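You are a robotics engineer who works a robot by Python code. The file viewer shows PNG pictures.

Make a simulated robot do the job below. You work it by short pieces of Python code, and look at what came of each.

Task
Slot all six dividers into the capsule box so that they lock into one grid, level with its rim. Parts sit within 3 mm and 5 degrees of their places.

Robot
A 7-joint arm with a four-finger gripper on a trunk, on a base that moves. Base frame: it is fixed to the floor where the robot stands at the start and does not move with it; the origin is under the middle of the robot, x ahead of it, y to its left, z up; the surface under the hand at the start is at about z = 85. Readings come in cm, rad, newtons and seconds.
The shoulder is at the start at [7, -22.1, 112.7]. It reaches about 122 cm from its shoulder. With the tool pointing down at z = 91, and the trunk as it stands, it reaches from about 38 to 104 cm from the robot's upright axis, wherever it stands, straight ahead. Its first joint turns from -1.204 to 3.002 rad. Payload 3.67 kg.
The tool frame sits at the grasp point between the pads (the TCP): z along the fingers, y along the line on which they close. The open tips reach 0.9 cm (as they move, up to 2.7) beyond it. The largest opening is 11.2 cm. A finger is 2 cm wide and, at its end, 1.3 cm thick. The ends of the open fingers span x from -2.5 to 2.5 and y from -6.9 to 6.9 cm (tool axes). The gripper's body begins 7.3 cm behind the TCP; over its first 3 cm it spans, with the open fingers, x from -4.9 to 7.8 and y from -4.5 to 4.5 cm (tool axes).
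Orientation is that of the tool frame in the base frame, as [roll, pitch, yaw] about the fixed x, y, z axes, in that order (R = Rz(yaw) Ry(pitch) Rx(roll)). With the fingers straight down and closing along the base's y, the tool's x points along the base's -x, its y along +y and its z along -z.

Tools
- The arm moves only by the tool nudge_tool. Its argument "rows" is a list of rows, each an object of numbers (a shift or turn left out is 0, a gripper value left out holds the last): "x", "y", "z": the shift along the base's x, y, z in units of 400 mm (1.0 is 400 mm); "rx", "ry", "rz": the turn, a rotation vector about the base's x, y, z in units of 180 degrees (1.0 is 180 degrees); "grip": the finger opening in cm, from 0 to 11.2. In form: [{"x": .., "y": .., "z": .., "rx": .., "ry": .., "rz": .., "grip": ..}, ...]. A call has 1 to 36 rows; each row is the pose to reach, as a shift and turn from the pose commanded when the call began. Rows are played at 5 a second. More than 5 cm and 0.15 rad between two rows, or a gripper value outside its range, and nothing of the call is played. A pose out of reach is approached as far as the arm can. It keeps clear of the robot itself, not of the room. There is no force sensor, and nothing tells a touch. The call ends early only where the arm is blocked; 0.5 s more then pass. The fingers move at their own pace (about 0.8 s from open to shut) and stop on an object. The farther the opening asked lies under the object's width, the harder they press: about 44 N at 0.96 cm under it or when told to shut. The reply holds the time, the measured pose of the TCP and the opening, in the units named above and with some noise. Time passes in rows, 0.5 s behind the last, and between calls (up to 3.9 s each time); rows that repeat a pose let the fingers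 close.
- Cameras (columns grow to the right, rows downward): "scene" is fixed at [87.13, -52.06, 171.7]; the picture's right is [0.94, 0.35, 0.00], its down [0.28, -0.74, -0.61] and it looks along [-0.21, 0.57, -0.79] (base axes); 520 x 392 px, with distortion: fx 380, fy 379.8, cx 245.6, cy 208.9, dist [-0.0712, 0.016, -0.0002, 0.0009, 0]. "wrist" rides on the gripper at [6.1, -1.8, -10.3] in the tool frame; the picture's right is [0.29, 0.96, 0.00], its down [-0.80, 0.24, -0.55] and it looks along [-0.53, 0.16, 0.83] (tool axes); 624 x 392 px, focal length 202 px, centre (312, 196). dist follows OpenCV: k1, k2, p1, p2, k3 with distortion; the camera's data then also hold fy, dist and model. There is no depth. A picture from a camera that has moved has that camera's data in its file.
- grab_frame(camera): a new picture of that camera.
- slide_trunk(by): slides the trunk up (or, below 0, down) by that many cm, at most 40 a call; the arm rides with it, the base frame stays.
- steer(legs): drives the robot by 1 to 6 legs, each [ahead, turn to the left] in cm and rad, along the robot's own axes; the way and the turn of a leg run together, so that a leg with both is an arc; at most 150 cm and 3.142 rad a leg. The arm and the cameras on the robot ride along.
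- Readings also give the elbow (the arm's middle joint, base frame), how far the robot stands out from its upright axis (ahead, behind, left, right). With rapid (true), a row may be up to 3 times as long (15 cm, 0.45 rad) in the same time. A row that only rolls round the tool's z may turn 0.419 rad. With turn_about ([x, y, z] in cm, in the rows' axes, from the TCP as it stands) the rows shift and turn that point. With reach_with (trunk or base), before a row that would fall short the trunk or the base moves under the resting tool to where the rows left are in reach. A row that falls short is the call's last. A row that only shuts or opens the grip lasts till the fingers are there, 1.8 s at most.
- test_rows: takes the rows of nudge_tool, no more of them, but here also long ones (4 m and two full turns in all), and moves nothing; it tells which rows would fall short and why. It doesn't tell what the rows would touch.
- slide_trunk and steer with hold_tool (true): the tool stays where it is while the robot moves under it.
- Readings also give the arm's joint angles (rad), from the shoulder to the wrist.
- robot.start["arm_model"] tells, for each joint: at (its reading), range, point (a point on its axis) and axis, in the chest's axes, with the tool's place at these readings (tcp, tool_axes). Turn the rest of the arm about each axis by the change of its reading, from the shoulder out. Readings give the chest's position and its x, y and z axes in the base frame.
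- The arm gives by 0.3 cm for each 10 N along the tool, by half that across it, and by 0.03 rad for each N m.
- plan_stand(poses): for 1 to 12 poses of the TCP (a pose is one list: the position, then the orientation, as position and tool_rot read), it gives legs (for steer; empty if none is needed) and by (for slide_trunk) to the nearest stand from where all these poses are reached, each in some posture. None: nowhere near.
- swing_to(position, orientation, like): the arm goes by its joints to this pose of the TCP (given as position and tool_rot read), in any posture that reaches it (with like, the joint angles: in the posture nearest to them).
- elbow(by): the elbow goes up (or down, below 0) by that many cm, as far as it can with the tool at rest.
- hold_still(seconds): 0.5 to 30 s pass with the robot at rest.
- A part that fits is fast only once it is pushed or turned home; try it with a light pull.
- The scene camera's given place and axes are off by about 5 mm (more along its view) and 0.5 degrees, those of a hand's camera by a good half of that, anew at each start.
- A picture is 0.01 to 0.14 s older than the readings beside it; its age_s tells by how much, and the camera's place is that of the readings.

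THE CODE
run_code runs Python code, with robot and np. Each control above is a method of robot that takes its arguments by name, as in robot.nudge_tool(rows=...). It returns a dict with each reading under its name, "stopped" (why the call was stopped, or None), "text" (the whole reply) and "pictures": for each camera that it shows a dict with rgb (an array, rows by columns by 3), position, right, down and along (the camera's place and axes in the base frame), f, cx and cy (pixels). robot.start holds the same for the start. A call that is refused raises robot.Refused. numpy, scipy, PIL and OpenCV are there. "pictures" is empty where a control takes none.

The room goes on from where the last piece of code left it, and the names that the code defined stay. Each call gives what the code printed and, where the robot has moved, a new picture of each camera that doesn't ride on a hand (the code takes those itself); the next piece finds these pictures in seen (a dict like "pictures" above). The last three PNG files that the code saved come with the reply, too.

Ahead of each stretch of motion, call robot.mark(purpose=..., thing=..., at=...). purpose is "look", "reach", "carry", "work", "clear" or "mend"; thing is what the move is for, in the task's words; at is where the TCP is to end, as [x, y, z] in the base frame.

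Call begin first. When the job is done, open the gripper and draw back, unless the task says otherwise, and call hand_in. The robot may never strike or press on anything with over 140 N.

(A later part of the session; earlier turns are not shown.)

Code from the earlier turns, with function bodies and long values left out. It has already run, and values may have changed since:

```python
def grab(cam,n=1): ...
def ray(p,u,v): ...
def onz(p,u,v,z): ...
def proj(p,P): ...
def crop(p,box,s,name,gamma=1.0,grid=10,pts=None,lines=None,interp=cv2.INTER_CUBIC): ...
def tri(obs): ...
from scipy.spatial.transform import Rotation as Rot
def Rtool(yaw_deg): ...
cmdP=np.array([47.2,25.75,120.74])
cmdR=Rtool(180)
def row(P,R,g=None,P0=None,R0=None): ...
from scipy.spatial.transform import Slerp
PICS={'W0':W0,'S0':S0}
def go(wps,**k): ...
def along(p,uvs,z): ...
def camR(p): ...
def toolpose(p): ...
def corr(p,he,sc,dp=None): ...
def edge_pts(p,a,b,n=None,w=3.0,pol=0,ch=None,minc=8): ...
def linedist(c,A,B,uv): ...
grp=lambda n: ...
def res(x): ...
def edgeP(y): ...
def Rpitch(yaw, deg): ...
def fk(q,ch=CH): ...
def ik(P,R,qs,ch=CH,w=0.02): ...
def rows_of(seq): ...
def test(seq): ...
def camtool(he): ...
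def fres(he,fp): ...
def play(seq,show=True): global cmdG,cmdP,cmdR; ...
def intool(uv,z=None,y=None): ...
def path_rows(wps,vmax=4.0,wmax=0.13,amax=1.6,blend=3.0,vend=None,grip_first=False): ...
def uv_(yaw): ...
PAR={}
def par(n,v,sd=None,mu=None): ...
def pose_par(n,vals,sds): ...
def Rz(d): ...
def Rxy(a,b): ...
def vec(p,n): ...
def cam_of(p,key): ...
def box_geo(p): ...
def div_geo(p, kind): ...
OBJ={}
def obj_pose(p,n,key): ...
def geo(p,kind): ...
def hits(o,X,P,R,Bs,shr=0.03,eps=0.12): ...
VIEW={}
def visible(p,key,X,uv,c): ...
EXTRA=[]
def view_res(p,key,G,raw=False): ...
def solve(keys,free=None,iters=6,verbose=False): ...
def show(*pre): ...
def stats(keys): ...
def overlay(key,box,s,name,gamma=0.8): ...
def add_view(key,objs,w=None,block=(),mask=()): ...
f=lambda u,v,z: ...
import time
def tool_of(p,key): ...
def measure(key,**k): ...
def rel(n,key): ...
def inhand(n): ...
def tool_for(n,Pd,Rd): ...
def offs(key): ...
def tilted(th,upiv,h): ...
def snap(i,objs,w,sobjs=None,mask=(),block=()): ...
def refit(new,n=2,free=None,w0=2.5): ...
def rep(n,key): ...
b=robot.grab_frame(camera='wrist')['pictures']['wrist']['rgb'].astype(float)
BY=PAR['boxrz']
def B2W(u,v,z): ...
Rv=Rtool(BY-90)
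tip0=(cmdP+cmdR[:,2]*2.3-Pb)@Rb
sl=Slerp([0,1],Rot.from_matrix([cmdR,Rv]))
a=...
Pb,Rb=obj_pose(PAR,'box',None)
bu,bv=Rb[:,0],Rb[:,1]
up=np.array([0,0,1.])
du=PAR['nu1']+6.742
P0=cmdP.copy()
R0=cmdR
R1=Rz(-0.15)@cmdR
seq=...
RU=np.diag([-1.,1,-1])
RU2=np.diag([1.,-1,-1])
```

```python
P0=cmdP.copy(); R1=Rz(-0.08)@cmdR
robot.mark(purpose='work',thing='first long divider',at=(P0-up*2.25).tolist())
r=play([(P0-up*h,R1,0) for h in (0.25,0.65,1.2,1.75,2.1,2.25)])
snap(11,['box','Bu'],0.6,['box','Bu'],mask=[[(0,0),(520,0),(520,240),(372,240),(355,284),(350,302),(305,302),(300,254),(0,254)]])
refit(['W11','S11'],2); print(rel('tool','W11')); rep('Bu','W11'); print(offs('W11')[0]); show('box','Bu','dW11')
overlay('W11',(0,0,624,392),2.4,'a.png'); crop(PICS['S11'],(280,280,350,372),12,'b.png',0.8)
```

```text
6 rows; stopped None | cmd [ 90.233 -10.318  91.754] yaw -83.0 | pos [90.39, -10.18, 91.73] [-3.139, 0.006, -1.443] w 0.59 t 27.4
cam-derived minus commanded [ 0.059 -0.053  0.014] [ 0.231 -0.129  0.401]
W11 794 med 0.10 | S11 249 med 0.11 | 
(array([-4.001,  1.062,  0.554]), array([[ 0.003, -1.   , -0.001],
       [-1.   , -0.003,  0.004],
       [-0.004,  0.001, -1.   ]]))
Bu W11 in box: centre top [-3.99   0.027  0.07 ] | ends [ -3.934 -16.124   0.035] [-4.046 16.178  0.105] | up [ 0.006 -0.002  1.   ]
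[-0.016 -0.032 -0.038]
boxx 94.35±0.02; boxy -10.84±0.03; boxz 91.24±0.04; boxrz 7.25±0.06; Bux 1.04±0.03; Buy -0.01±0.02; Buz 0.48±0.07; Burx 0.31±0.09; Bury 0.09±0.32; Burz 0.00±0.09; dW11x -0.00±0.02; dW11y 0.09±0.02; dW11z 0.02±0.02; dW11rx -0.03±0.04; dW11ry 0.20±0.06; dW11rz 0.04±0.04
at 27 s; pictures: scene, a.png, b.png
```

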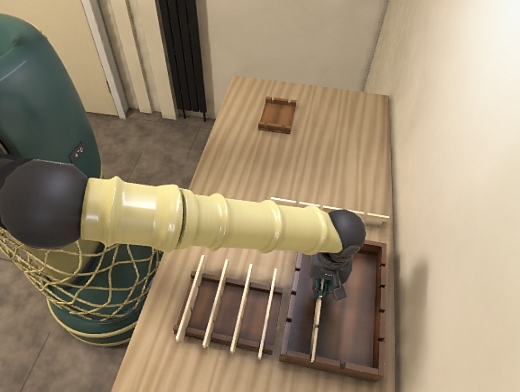

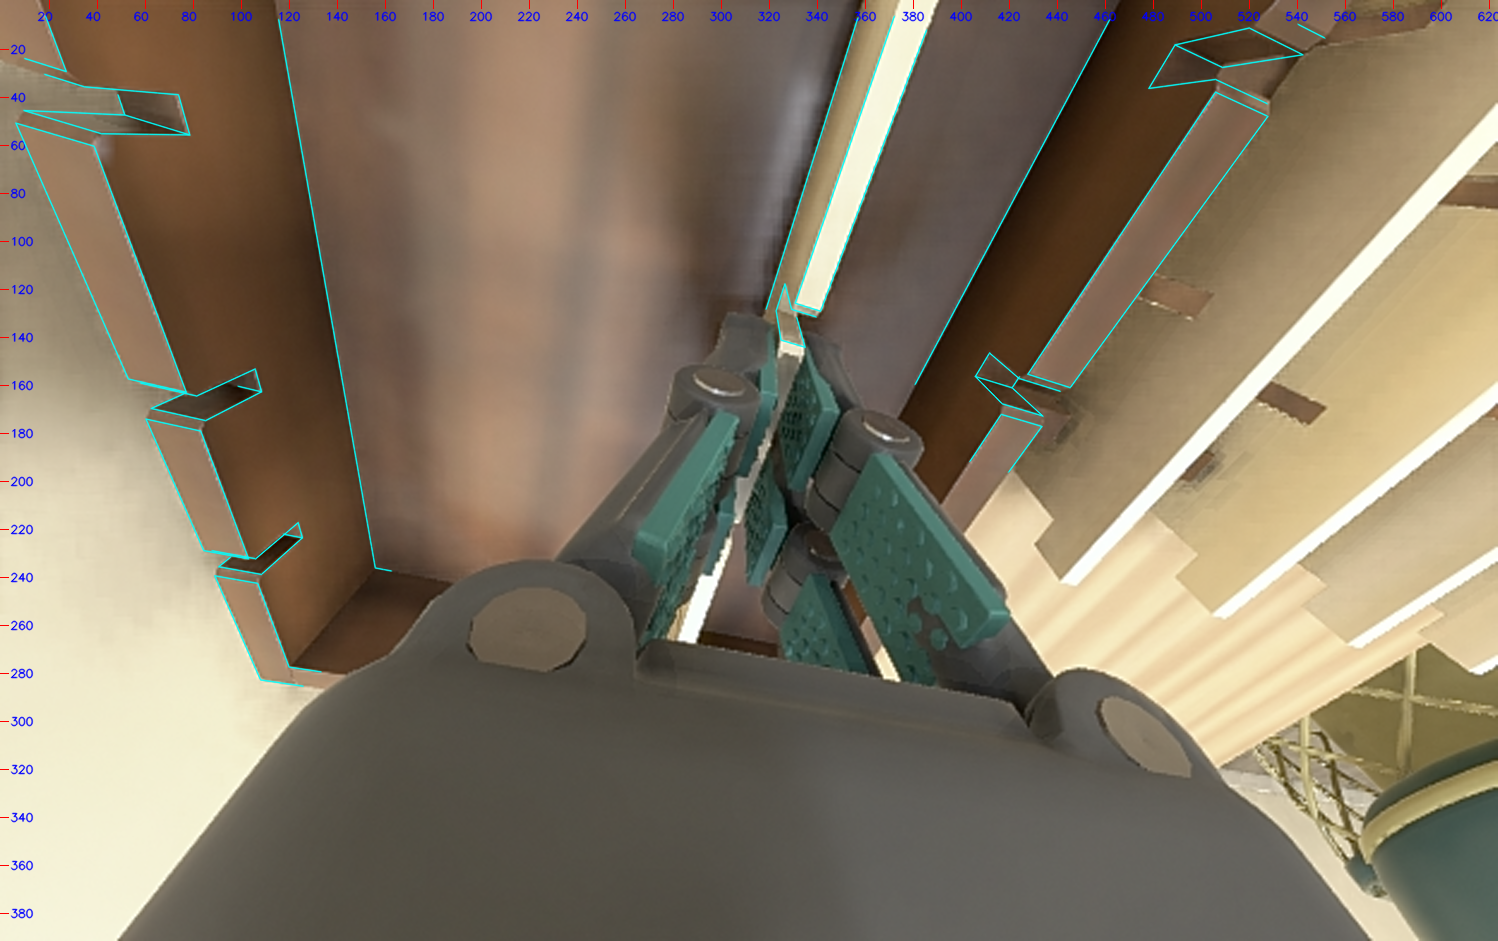

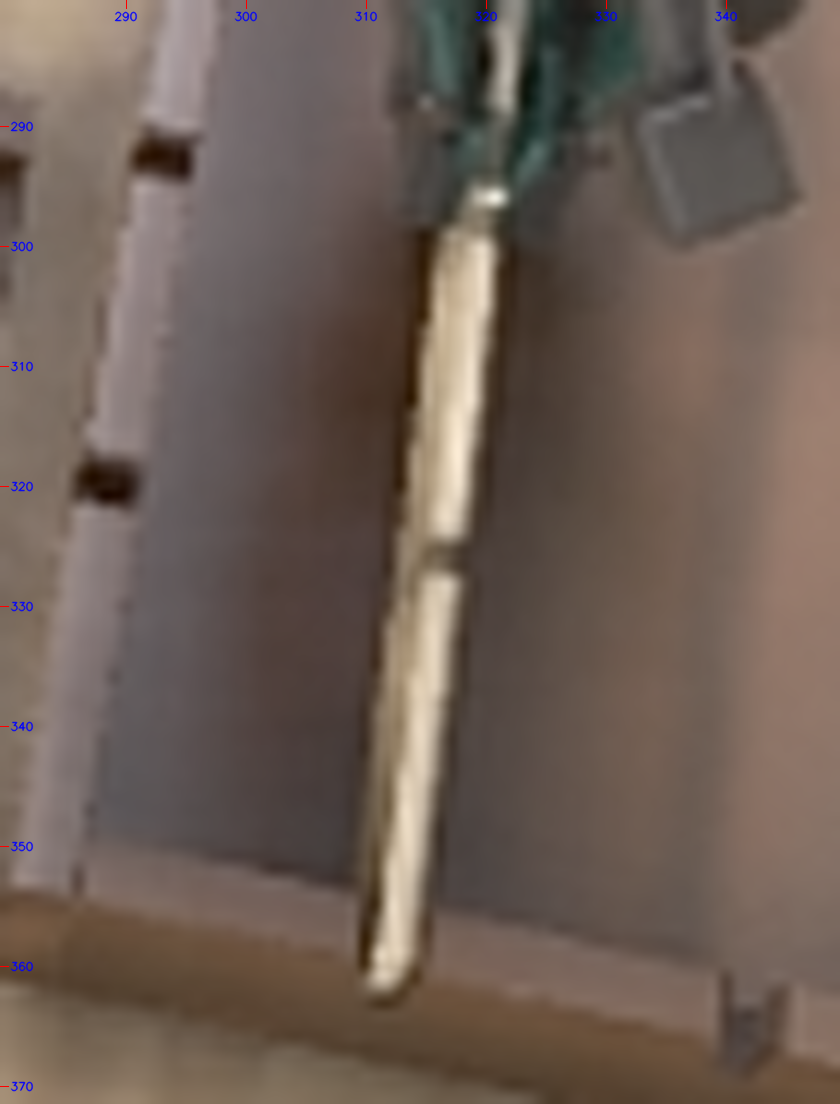

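```python
robot.mark(purpose='clear',thing='first long divider',at=(cmdP+up*4).tolist())
Pa,Ra=obj_pose(PAR,'A_',None); GA=Pa+Ra[:,0]*1.08+up*0.45; YA=PAR['A_rz']; print(GA,YA)
r=play([(cmdP,cmdR,3.0),(cmdP+up*1.0,cmdR,3.0),(cmdP+up*3.2,cmdR,3.0)])
robot.mark(purpose='reach',thing='second long divider',at=GA.tolist())
r=go([(cmdP+up*3.0+bv*4,Rtool(BY-90+14),3.0),(GA+up*8.5,Rtool(YA),4.0),(GA+up*5.5,Rtool(YA),4.0)],wmax=0.135,blend=4)
OBJ['B']=('long','box',Rz(90)); pose_par('B',[-4.0,0.02,0,0,0,0],[.1,.1,.2,2,.3,.3])
snap(12,['box','A_','B'],4.0,['box','B'],mask=[[(0,0),(520,0),(520,235),(0,235)]])
refit(['W12','S12'],2); rep('B','W12'); print(offs('W12')[0]); show('box','A_','dW12')
Pt,Rt=tool_of(PAR,'W12'); Pa,Ra=obj_pose(PAR,'A_',None); print('A in tool',(Pa-Pt)@Rt,Rt.T@Ra[:,0])
overlay('W12',(0,0,624,392),2.4,'a.png')
```

```text
[87.899 13.952 90.319] 8.254170671392302
3 rows; stopped None | cmd [ 90.233 -10.318  94.954] yaw -83.0 | pos [90.35, -10.35, 94.95] [-3.138, 0.005, -1.451] w 3.01 t 28.7
15 rows; stopped None | cmd [87.899 13.952 95.819] yaw 8.25 | pos [88.0, 14.09, 95.69] [3.135, 0.006, 0.141] w 3.93 t 32.3
cam-derived minus commanded [-0.007  0.083 -0.041] [-0.34   0.124  0.067]
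W12 803 med 0.09 | S12 303 med 0.12 | 
B W12 in box: centre top [-3.999  0.087  0.015] | ends [ -4.028 -16.056   0.002] [-3.969 16.23   0.027] | up [ 0.01  -0.001  1.   ]
[-0.    -0.075  0.088]
boxx 94.35±0.02; boxy -10.83±0.03; boxz 91.24±0.04; boxrz 7.25±0.05; A_x 86.80±0.03; A_y 13.80±0.03; A_z 89.89±0.04; A_rz 8.25±0.06; dW12x 0.02±0.03; dW12y -0.03±0.03; dW12z -0.05±0.02; dW12rx 0.07±0.04; dW12ry 0.03±0.05; dW12rz -0.08±0.03
A in tool [-1.1    0.043  5.848] [ 1.    -0.    -0.003]
at 32 s; pictures: scene, a.png
```

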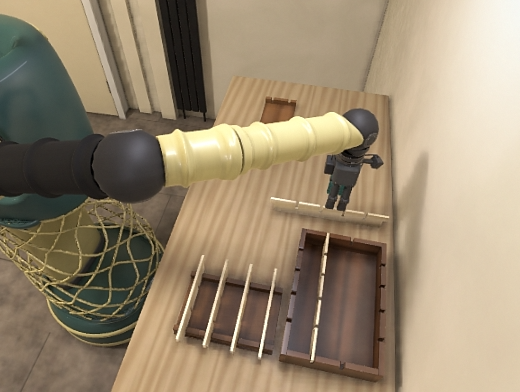

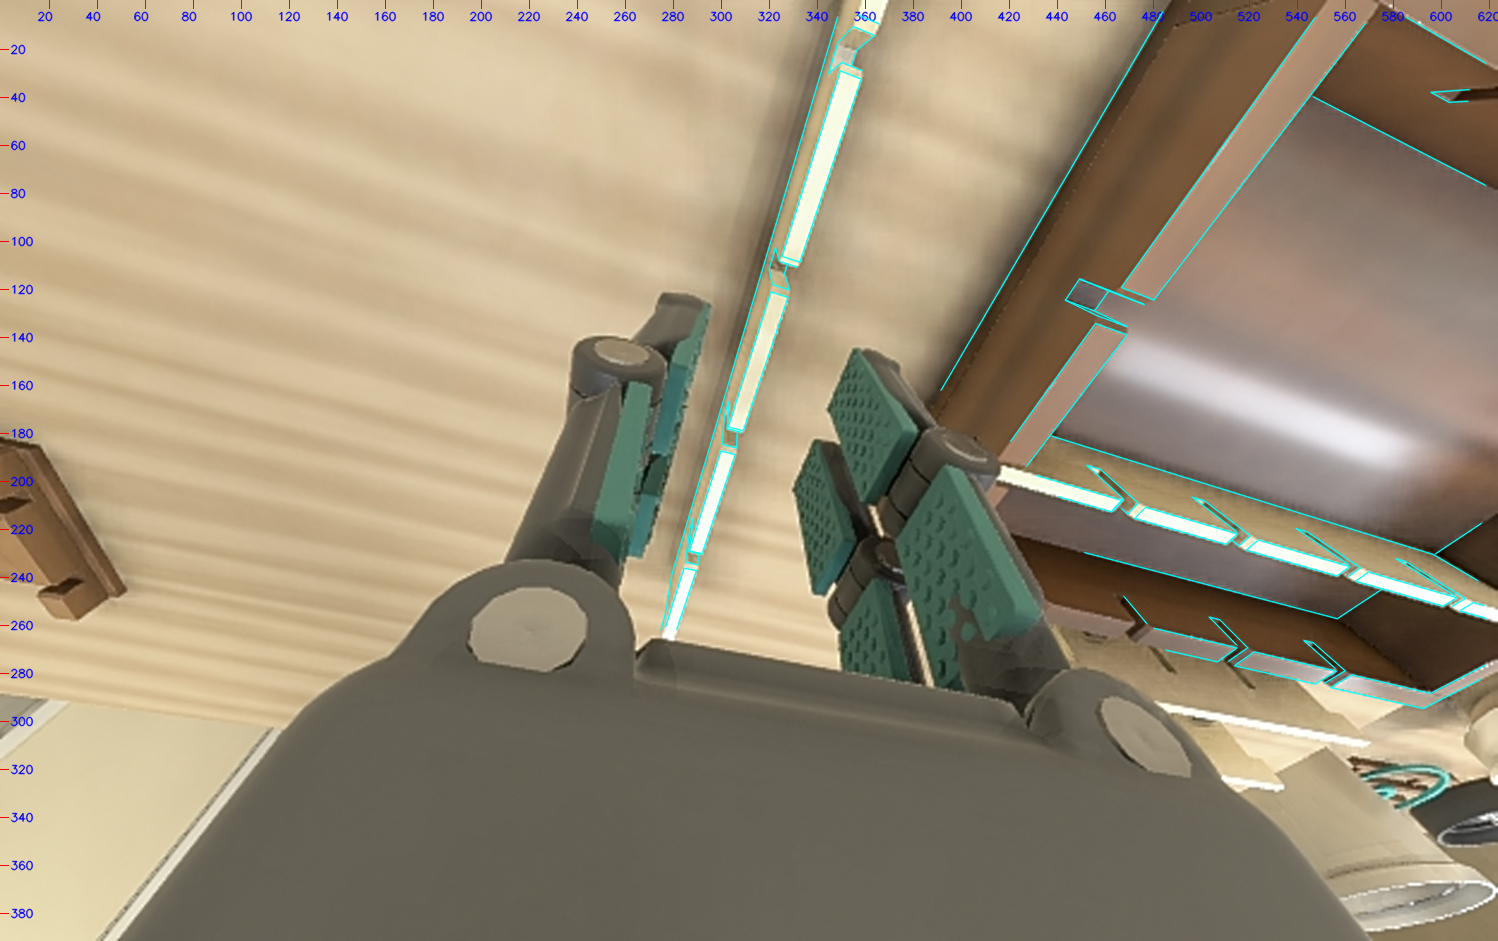

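```python
GA=cmdP-up*5.42-Ra[:,1]*0.04
robot.mark(purpose='reach',thing='second long divider',at=GA.tolist())
seq=path_rows([(GA,cmdR,4.0)],vmax=2.2,amax=0.9,vend=0.7)
r=play(seq+[(GA,cmdR,0)])
OBJ['Au']=('long','tool',RU2); pose_par('Au',[-1.1,0,0.45,0,0,0],[.2,.1,.2,1,.5,.5])
snap(13,['box','Au','B'],0.6)
refit(['W13'],2); print(offs('W13')[0]); show('Au','dW13')
overlay('W13',(0,0,624,392),2.4,'a.png')
```

```text
6 rows; stopped None | cmd [87.905 13.912 90.399] yaw 8.25 | pos [88.0, 13.93, 90.39] [3.139, -0.003, 0.141] w 0.6 t 34.1
cam-derived minus commanded [-0.111 -0.072 -0.102] [-0.116 -0.287  0.021]
W13 740 med 0.11 | 
[0.075 0.014 0.004]
Aux -1.02±0.02; Auy -0.01±0.02; Auz 0.49±0.06; Aurx 0.08±0.11; Aury 0.25±0.37; Aurz -0.12±0.11; dW13x 0.03±0.03; dW13y 0.05±0.03; dW13z 0.10±0.03; dW13rx 0.02±0.04; dW13ry -0.03±0.06; dW13rz -0.02±0.04
at 34 s; pictures: scene, a.png
```

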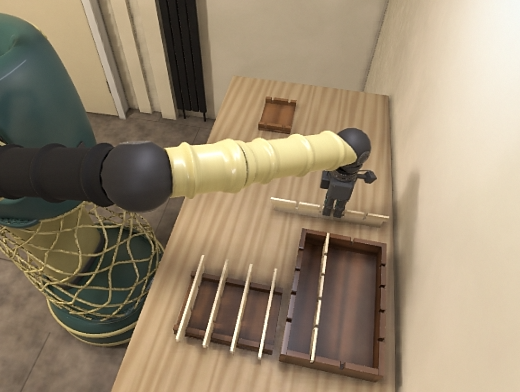

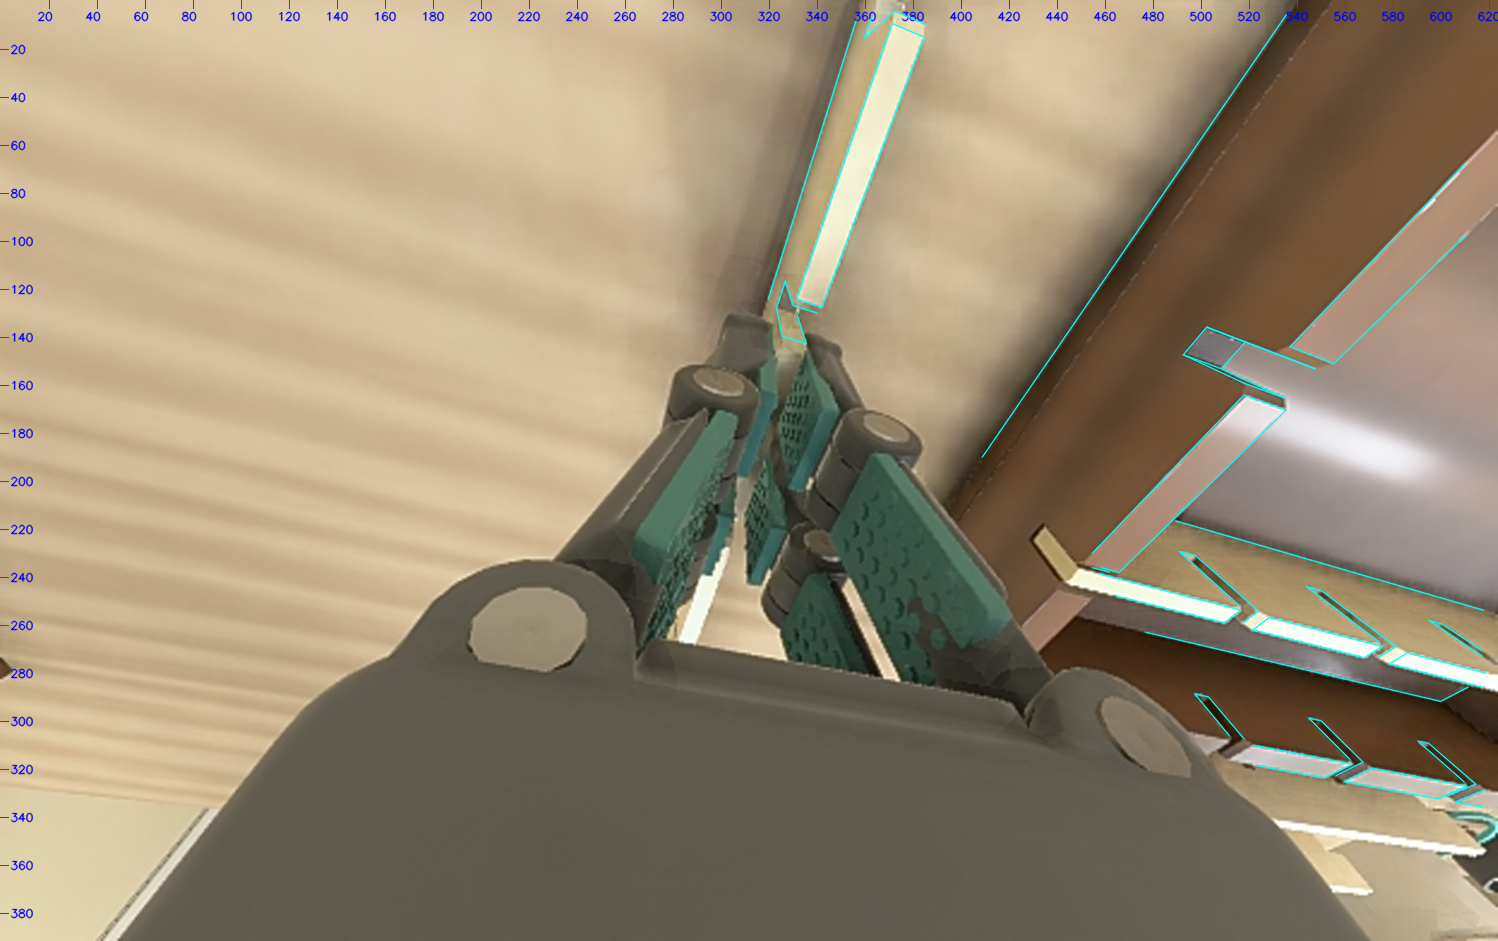

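```python
RL=Rz(90)
def level(R):  # keep only the yaw, fingers straight down
    return Rtool(np.degrees(np.arctan2(R[1,0],R[0,0])))
P,R=tool_for('Au',np.array([PAR['nu2'],0.0,5.45]),RL); R=level(R); P=B2W(PAR['nu2'],-PAR['Aux'],5.45+PAR['Auz']); print(P,R)
mid=B2W(-2.2,12,0); mid[2]=99.5
top=P.copy(); top[2]=99.5
seq=path_rows([(cmdP+up*8.6,cmdR,0),(mid,Rtool(55),0),(top,R,0),(P,R,0)],wmax=0.135,blend=2.5,vend=0.8)
print(test(seq))
robot.mark(purpose='carry',thing='second long divider',at=(P-up*5.45).tolist())
r=play(seq)
snap(14,['box','Au','B'],0.6)
crop(PICS['S14'],(265,190,420,392),6,'b.png',0.8)
refit(['W14'],2); print(rel('tool','W14')); rep('Au','W14'); print(offs('W14')[0]); show('box','Au','dW14','nu')
overlay('W14',(0,0,624,392),2.4,'a.png')
```

```text
[96.404 -9.542 97.172] [[-0.128  0.992  0.   ]
 [ 0.992  0.128  0.   ]
 [ 0.     0.    -1.   ]]
every row is in reach
18 rows; stopped None | cmd [96.404 -9.542 97.172] yaw 97.37 | pos [96.59, -9.46, 97.11] [-3.139, 0.0, 1.695] w 0.6 t 38.1
cam-derived minus commanded [ 0.062  0.124 -0.056] [ 0.073  0.157 -0.038]
W14 881 med 0.10 | 
(array([2.243, 1.076, 5.886]), array([[ 0.   ,  1.   , -0.003],
       [ 1.   , -0.   ,  0.002],
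       [ 0.002, -0.003, -1.   ]]))
Au W14 in box: centre top [2.229 0.052 5.41 ] | ends [  2.198 -16.089   5.471] [ 2.261 16.194  5.349] | up [0.005 0.004 1.   ]
[-0.032 -0.071  0.048]
boxx 94.35±0.02; boxy -10.82±0.02; boxz 91.24±0.04; boxrz 7.26±0.05; nu1 -4.04±0.02; nu2 2.20±0.01; Aux -1.02±0.02; Auy -0.01±0.01; Auz 0.47±0.05; Aurx 0.12±0.08; Aury 0.30±0.32; Aurz -0.10±0.09; dW14x -0.02±0.03; dW14y -0.05±0.03; dW14z 0.01±0.02; dW14rx -0.01±0.05; dW14ry 0.03±0.05; dW14rz -0.07±0.03
at 38 s; pictures: scene, b.png, a.png
```

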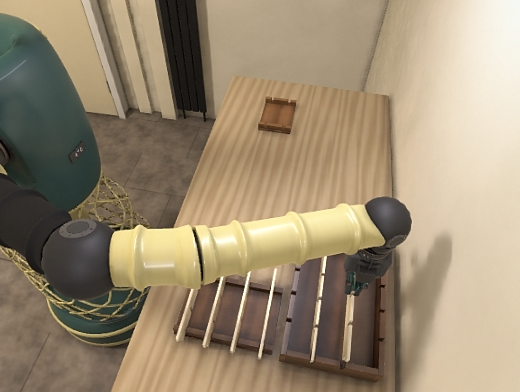

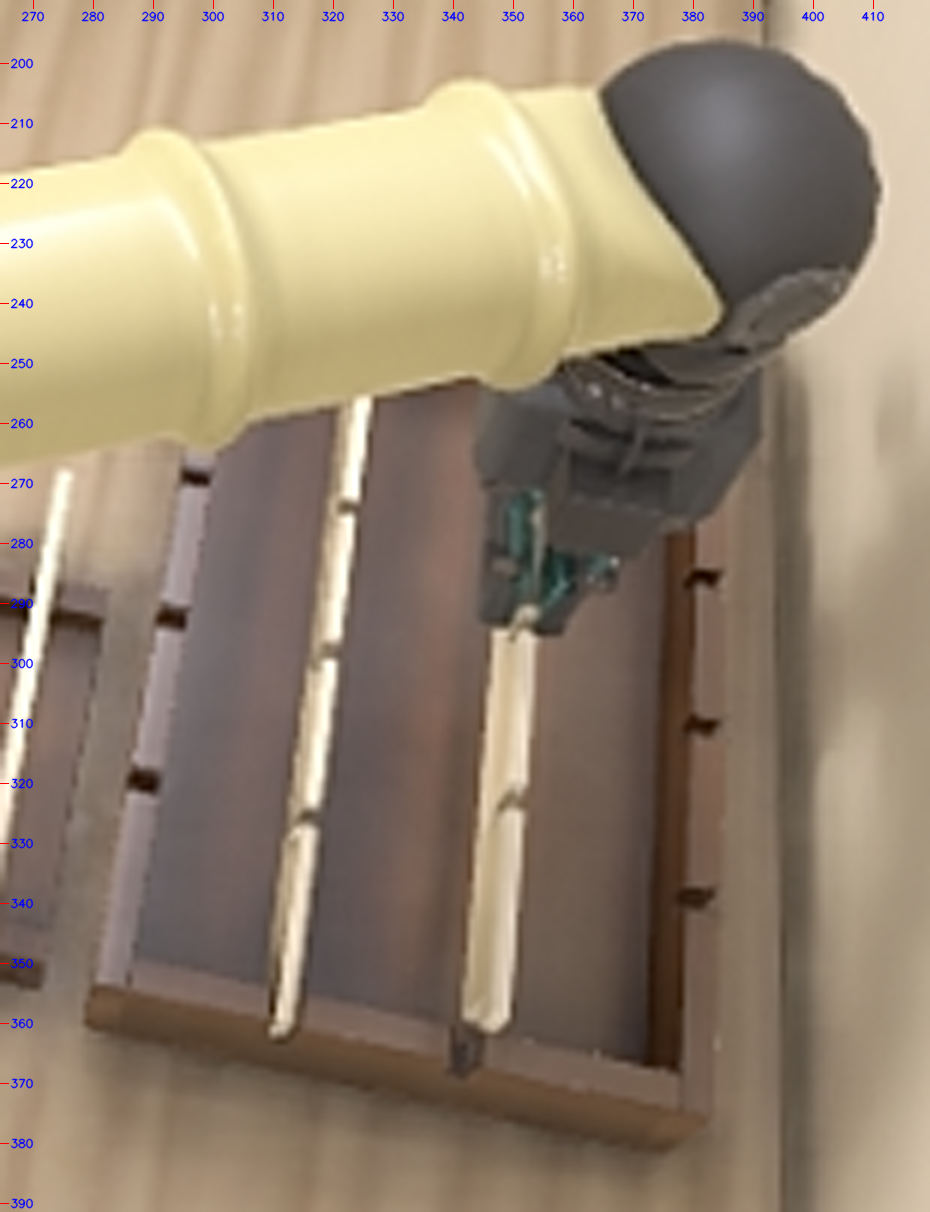

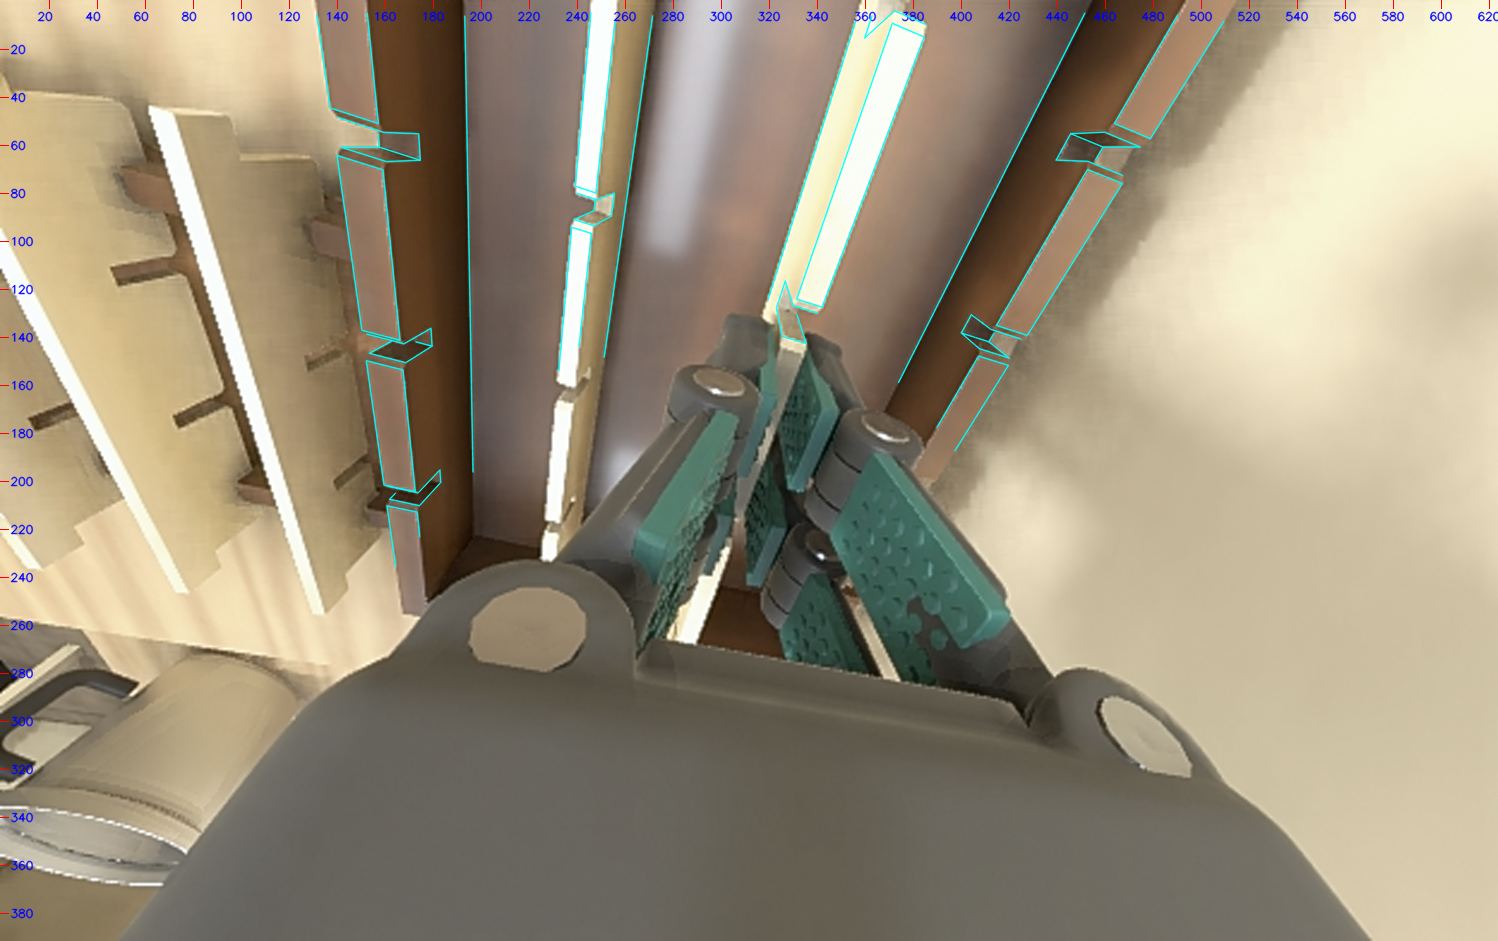

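```python
Pb,Rb=obj_pose(PAR,'box',None); bu,bv=Rb[:,0],Rb[:,1]
P0=cmdP-bv*0.04-bu*0.02; R1=Rz(0.08)@cmdR
robot.mark(purpose='work',thing='second long divider',at=(P0-up*5.42).tolist())
r=play([(P0-up*h,R1,0) for h in (0.25,0.7,1.5,2.5,3.3,3.9,4.6,5.15,5.42)])
snap(15,['box','Au','B'],0.6)
refit(['W15'],2); print(rel('tool','W15')); rep('Au','W15'); print(offs('W15')[0]); show('box','Au','dW15','nu')
overlay('W15',(0,0,624,392),2.4,'a.png'); crop(PICS['S15'],(280,260,390,385),9,'b.png',0.8)
```

```text
9 rows; stopped None | cmd [96.389 -9.584 91.752] yaw 97.45 | pos [96.42, -9.44, 91.92] [-3.14, -0.003, 1.694] w 0.6 t 40.4
cam-derived minus commanded [-0.002  0.112 -0.019] [ 0.128  0.093 -0.215]
W15 1085 med 0.10 | 
(array([2.208, 1.042, 0.499]), array([[ 0.001,  1.   , -0.003],
       [ 1.   , -0.001,  0.003],
       [ 0.003, -0.003, -1.   ]]))
Au W15 in box: centre top [2.198 0.014 0.024] | ends [  2.167 -16.123   0.067] [ 2.228 16.151 -0.019] | up [0.006 0.003 1.   ]
[-0.014 -0.084  0.015]
boxx 94.34±0.02; boxy -10.81±0.02; boxz 91.24±0.04; boxrz 7.27±0.05; nu1 -4.04±0.02; nu2 2.20±0.01; Aux -1.03±0.02; Auy -0.01±0.01; Auz 0.47±0.05; Aurx 0.14±0.07; Aury 0.30±0.28; Aurz -0.06±0.08; dW15x 0.03±0.02; dW15y -0.03±0.03; dW15z 0.01±0.02; dW15rx -0.01±0.04; dW15ry 0.10±0.04; dW15rz -0.00±0.03
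at 40 s; pictures: scene, a.png, b.png
```

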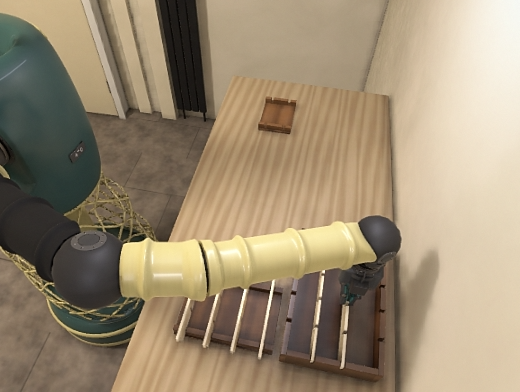

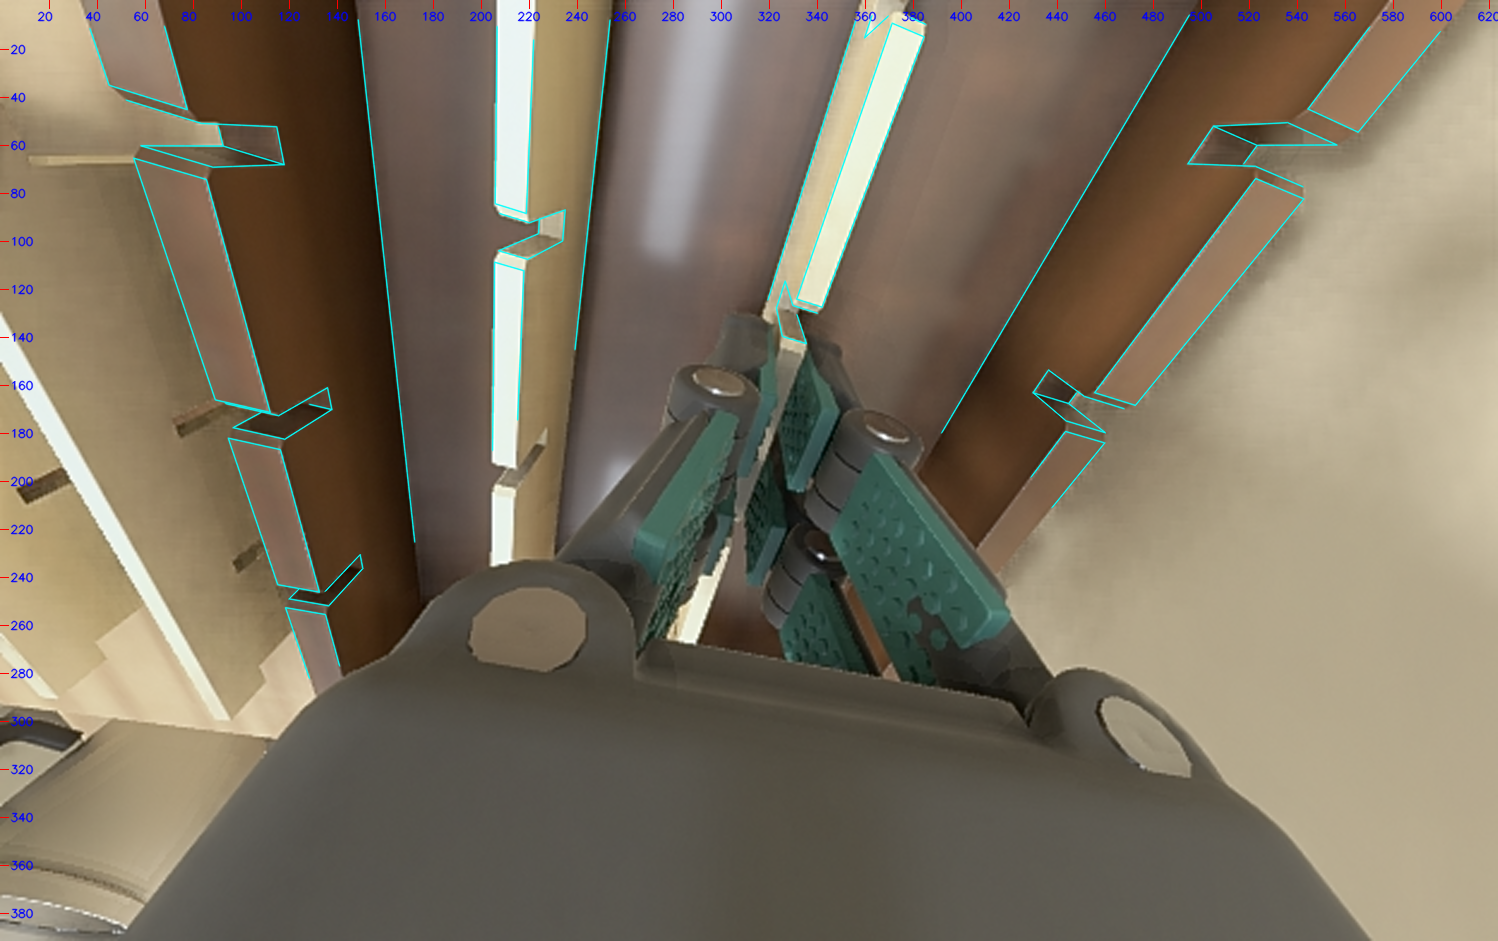

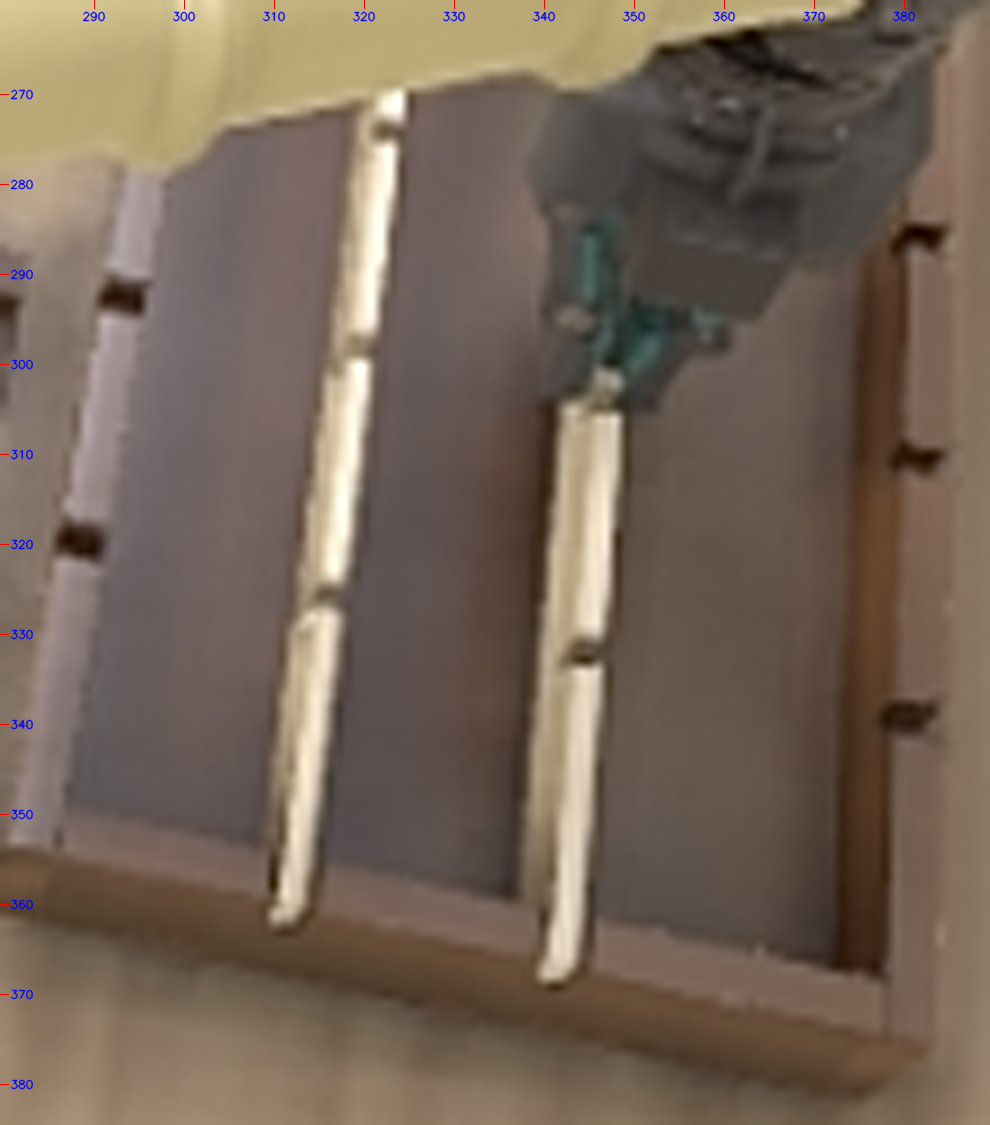

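```python
cs=cam_of(PAR,'S0'); c5=cam_of(PAR,'W5'); c14=cam_of(PAR,'W14'); c10=cam_of(PAR,'W10')
SE={'s1':((202.6,254.5),(176.5,339)),'s2':((226.6,259),(203.6,345.3)),'s3':((250.8,263.3),(231,351)),'s4':((275.4,268),(259,357.3))}
for n,w5,w10 in (('s4',(435,204.5),(430,223.5)),('s3',(479.3,216),(488.5,236.5)),('s2',(520.5,226.2),(540,249.5)),('s1',(559,235.5),(588,260))):
    print(n,tri([(cs,*SE[n][0]),(c5,*w5),(c10,*w10)]))
SL={'s4':[(519.5,51),(468.5,123)],'s3':[(557,93.5),(504.5,155.5)],'s2':[(620,93),(562,154.5)],'s1':[(587,181)]}
for n in SE:
    a,b=onz(cs,*SE[n][0],90.9),onz(cs,*SE[n][1],90.9); c=(a+b)/2; d=(a-b)/np.linalg.norm(a-b); nn=np.cross(d,up)
    out=[]
    for uv in SL[n]:
        o,dr=ray(c5,*uv); X=o+dr*((c+nn*0.3-o)@nn)/(dr@nn); out.append(((X-c)@d,X[2]))
    print(n,c,np.degrees(np.arctan2(d[1],d[0])),np.linalg.norm(a-b),np.array(out).ravel())
```

```text
s4 (array([78.877, -9.462, 91.103]), [0.03, 0.07, 0.06])
s3 (array([ 72.957, -10.323,  91.123]), [0.06, 0.01, 0.08])
s2 (array([ 67.071, -11.173,  91.139]), [0.01, 0.01, 0.01])
s1 (array([ 61.121, -12.069,  91.126]), [0.04, 0.03, 0.04])
s1 [ 62.608 -22.399  90.9  ] 98.52024033849025 21.20884720273673 [ 3.87  88.594]
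s2 [ 68.579 -21.565  90.9  ] 98.4840959711668 21.272107471543126 [-4.024 88.348  2.145 88.655]
s3 [ 74.463 -20.66   90.9  ] 98.383891387683 21.275989294625543 [-2.384 88.615  3.88  88.671]
s4 [ 80.396 -19.855  90.9  ] 98.3396613720446 21.30214196883049 [-3.937 88.652  2.121 88.515]
at 40 s; pictures: none, as the robot has not moved
```

```python
t0=time.time()
for n,(x,y),yaw in (('s1',(62.68,-22.55),-81.5),('s2',(68.63,-21.7),98.5),('s3',(74.5,-20.85),-81.6),('s4',(80.42,-20.0),98.35)):
    pose_par(n,[x,y,91.12,0,0,yaw],[.5,.5,.3,3,.1,1])
PAR['Ls']=21.3
SV=['W5','W10','W14','W9','S0']
for k in SV: VIEW[k]['objs']+=['s1','s2','s3','s4']; VIEW[k]['block']=[]
refit(SV,3,w0=3)
show('s1','s2','s3','s4','Ls','Lbs','nu','H','eh','t','dn'); print(time.time()-t0)
overlay('W5',(400,0,624,250),4.5,'a.png'); overlay('W14',(0,20,200,270),4.5,'b.png')
seq=[(cmdP+up*6,cmdR)]
for n,k,ty,py in (('s4',1,98.4,7.3),('s3',2,-81.6,7.3),('s2',3,98.4,7.3),('s1',4,-81.6,7.3)):
    P,R=obj_pose(PAR,n,None); G=P-0.92*R[:,0]+up*0.45; T=B2W(-0.92,PAR['nv%d'%k],0.45)
    seq+=[(G+up*6,Rtool(ty)),(G,Rtool(ty)),(G+up*8,Rtool(ty)),(T+up*7,Rtool(py)),(T,Rtool(py)),(T+up*5,Rtool(py))]
print(test(seq))
```

```text
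W5 1317 med 0.09 | W10 1516 med 0.11 | W14 1444 med 0.11 | W9 1564 med 0.10 | S0 500 med 0.11 | 
nu1 -4.00±0.01; nu2 2.20±0.01; t 0.59±0.00; H 4.94±0.01; eh 1.78±0.01; dnw 0.72±0.00; dnd 2.56±0.01; Ls 21.13±0.03; Lbs 18.85±0.02; s1x 62.63±0.04; s1y -22.49±0.03; s1z 91.05±0.04; s1rx -0.67±0.32; s1ry 0.01±0.09; s1rz -81.72±0.15; s2x 68.53±0.03; s2y -21.63±0.03; s2z 91.04±0.04; s2rx 0.62±0.26; s2ry -0.05±0.06; s2rz 98.18±0.11; s3x 74.44±0.03; s3y -20.77±0.03; s3z 91.02±0.04; s3rx -0.28±0.12; s3ry 0.03±0.06; s3rz -81.75±0.08; s4x 80.37±0.02; s4y -19.90±0.03; s4z 91.02±0.04; s4rx 0.20±0.10; s4ry 0.02±0.06; s4rz 98.30±0.07
44.29561185836792
every row is in reach
at 40 s; pictures: scene, a.png, b.png
```

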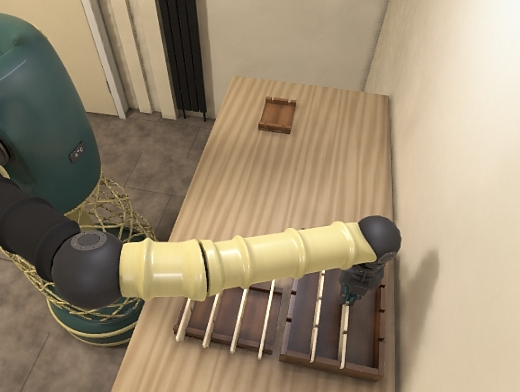

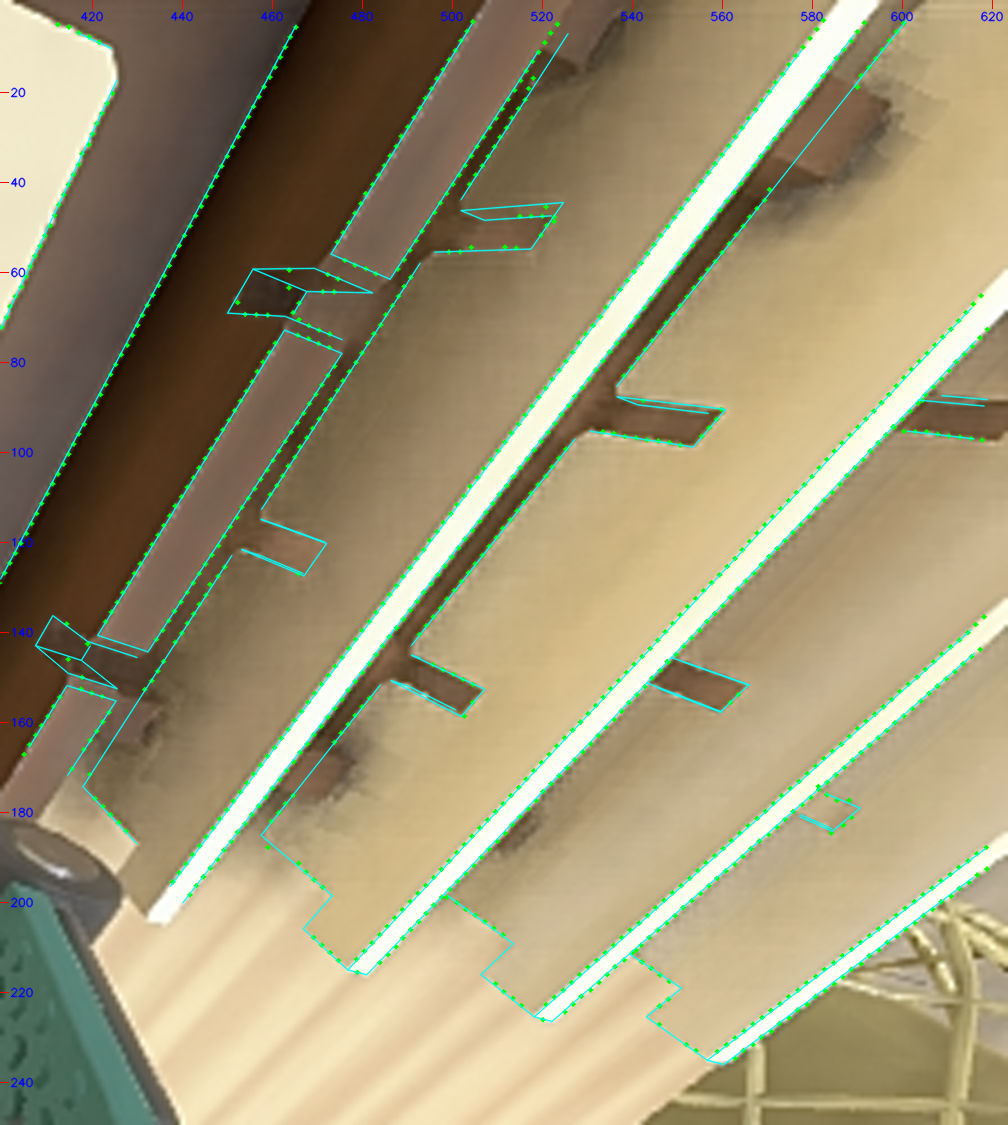

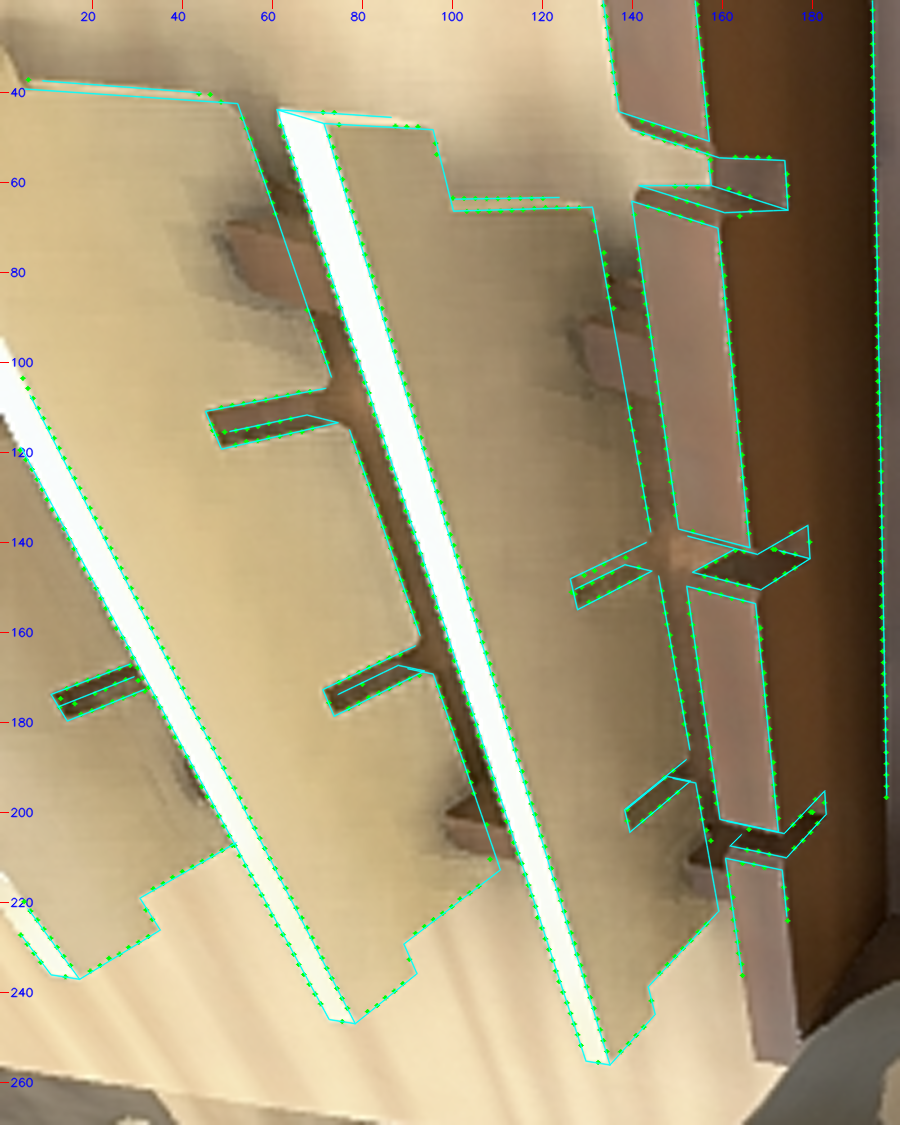

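```python
OBJ['A']=('long','box',Rz(90)); pose_par('A',[2.2,0.01,0,0,0,0],[.1,.1,.2,2,.3,.3])
BIAS=np.array([-0.01,-0.05,0.02])   # commanded minus true, from the fits so far
def local_fit(keys,objs,n=2,w0=2.5):
    pre=[o+k for o in objs for k in ('x','y','z','rx','ry','rz')]+['dW'+k[1:]+x for k in keys for x in ('x','y','z','rx','ry','rz')]
    ex=EXTRA[:]; EXTRA.clear()
    for it in range(n):
        for k in keys: measure(k,w=w0 if it==0 else 1.5)
        solve(keys,free=lambda q:q in pre)
    EXTRA.extend(ex); stats(keys)
def leave_and_grasp(prev,n,name):
    P,R=obj_pose(PAR,n,None); G=P-0.9*R[:,0]+up*0.45+BIAS; yaw=PAR[n+'rz']
    robot.mark(purpose='clear',thing=prev,at=(cmdP+up*3.2).tolist())
    r=play([(cmdP,cmdR,2.8),(cmdP+up*1.0,cmdR,2.8),(cmdP+up*3.2,cmdR,2.8)])
    robot.mark(purpose='reach',thing=name,at=G.tolist())
    d=G-cmdP; d[2]=0; d/=np.linalg.norm(d); Rg=Rtool(yaw); R1=Slerp([0,1],Rot.from_matrix([cmdR,Rg]))(0.12).as_matrix()
    seq=path_rows([(cmdP+up*2.5+d*3,R1,2.8),(G+up*6.5,Rg,2.8),(G,Rg,2.8)],wmax=0.135,blend=3,vend=0.7)
    r=play(seq+[(G,Rg,0)])
    OBJ[n+'u']=('short','tool',RU2); pose_par(n+'u',[0.9,0,0.45,0,0,0],[.15,.05,.1,1,.3,.3])
    return r
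r=leave_and_grasp('second long divider','s4','first short divider')
snap(16,['box','A','B','s4u','s3','s2','s1'],0.6)
local_fit(['W16'],['s4u']); show('s4u','dW16'); print(offs('W16')[0])
Pt,Rt=tool_of(PAR,'W16'); Pa,Ra=obj_pose(PAR,'s4',None); print('from rack pose',(Pa-Pt)@Rt)
overlay('W16',(0,0,624,392),2.4,'a.png')
```

```text
3 rows; stopped None | cmd [96.389 -9.584 94.952] yaw 97.45 | pos [96.51, -9.53, 94.83] [-3.14, -0.003, 1.704] w 2.8 t 41.7
12 rows; stopped None | cmd [ 80.489 -20.84   91.493] yaw 98.3 | pos [80.63, -20.8, 91.49] [-3.14, 0.0, 1.714] w 0.62 t 44.8
cam-derived minus commanded [0.009 0.13  0.003] [ 0.212  0.048 -0.046]
W16 1603 med 0.14 | 
s4ux 0.88±0.03; s4uy -0.02±0.02; s4uz 0.44±0.08; s4urx 0.05±0.12; s4ury 0.07±0.28; s4urz 0.01±0.10; dW16x 0.05±0.00; dW16y -0.07±0.00; dW16z 0.02±0.00; dW16rx -0.10±0.02; dW16ry -0.03±0.01; dW16rz 0.03±0.01
[-0.067 -0.043 -0.03 ]
from rack pose [ 0.914 -0.056  0.503]
at 45 s; pictures: scene, a.png
```

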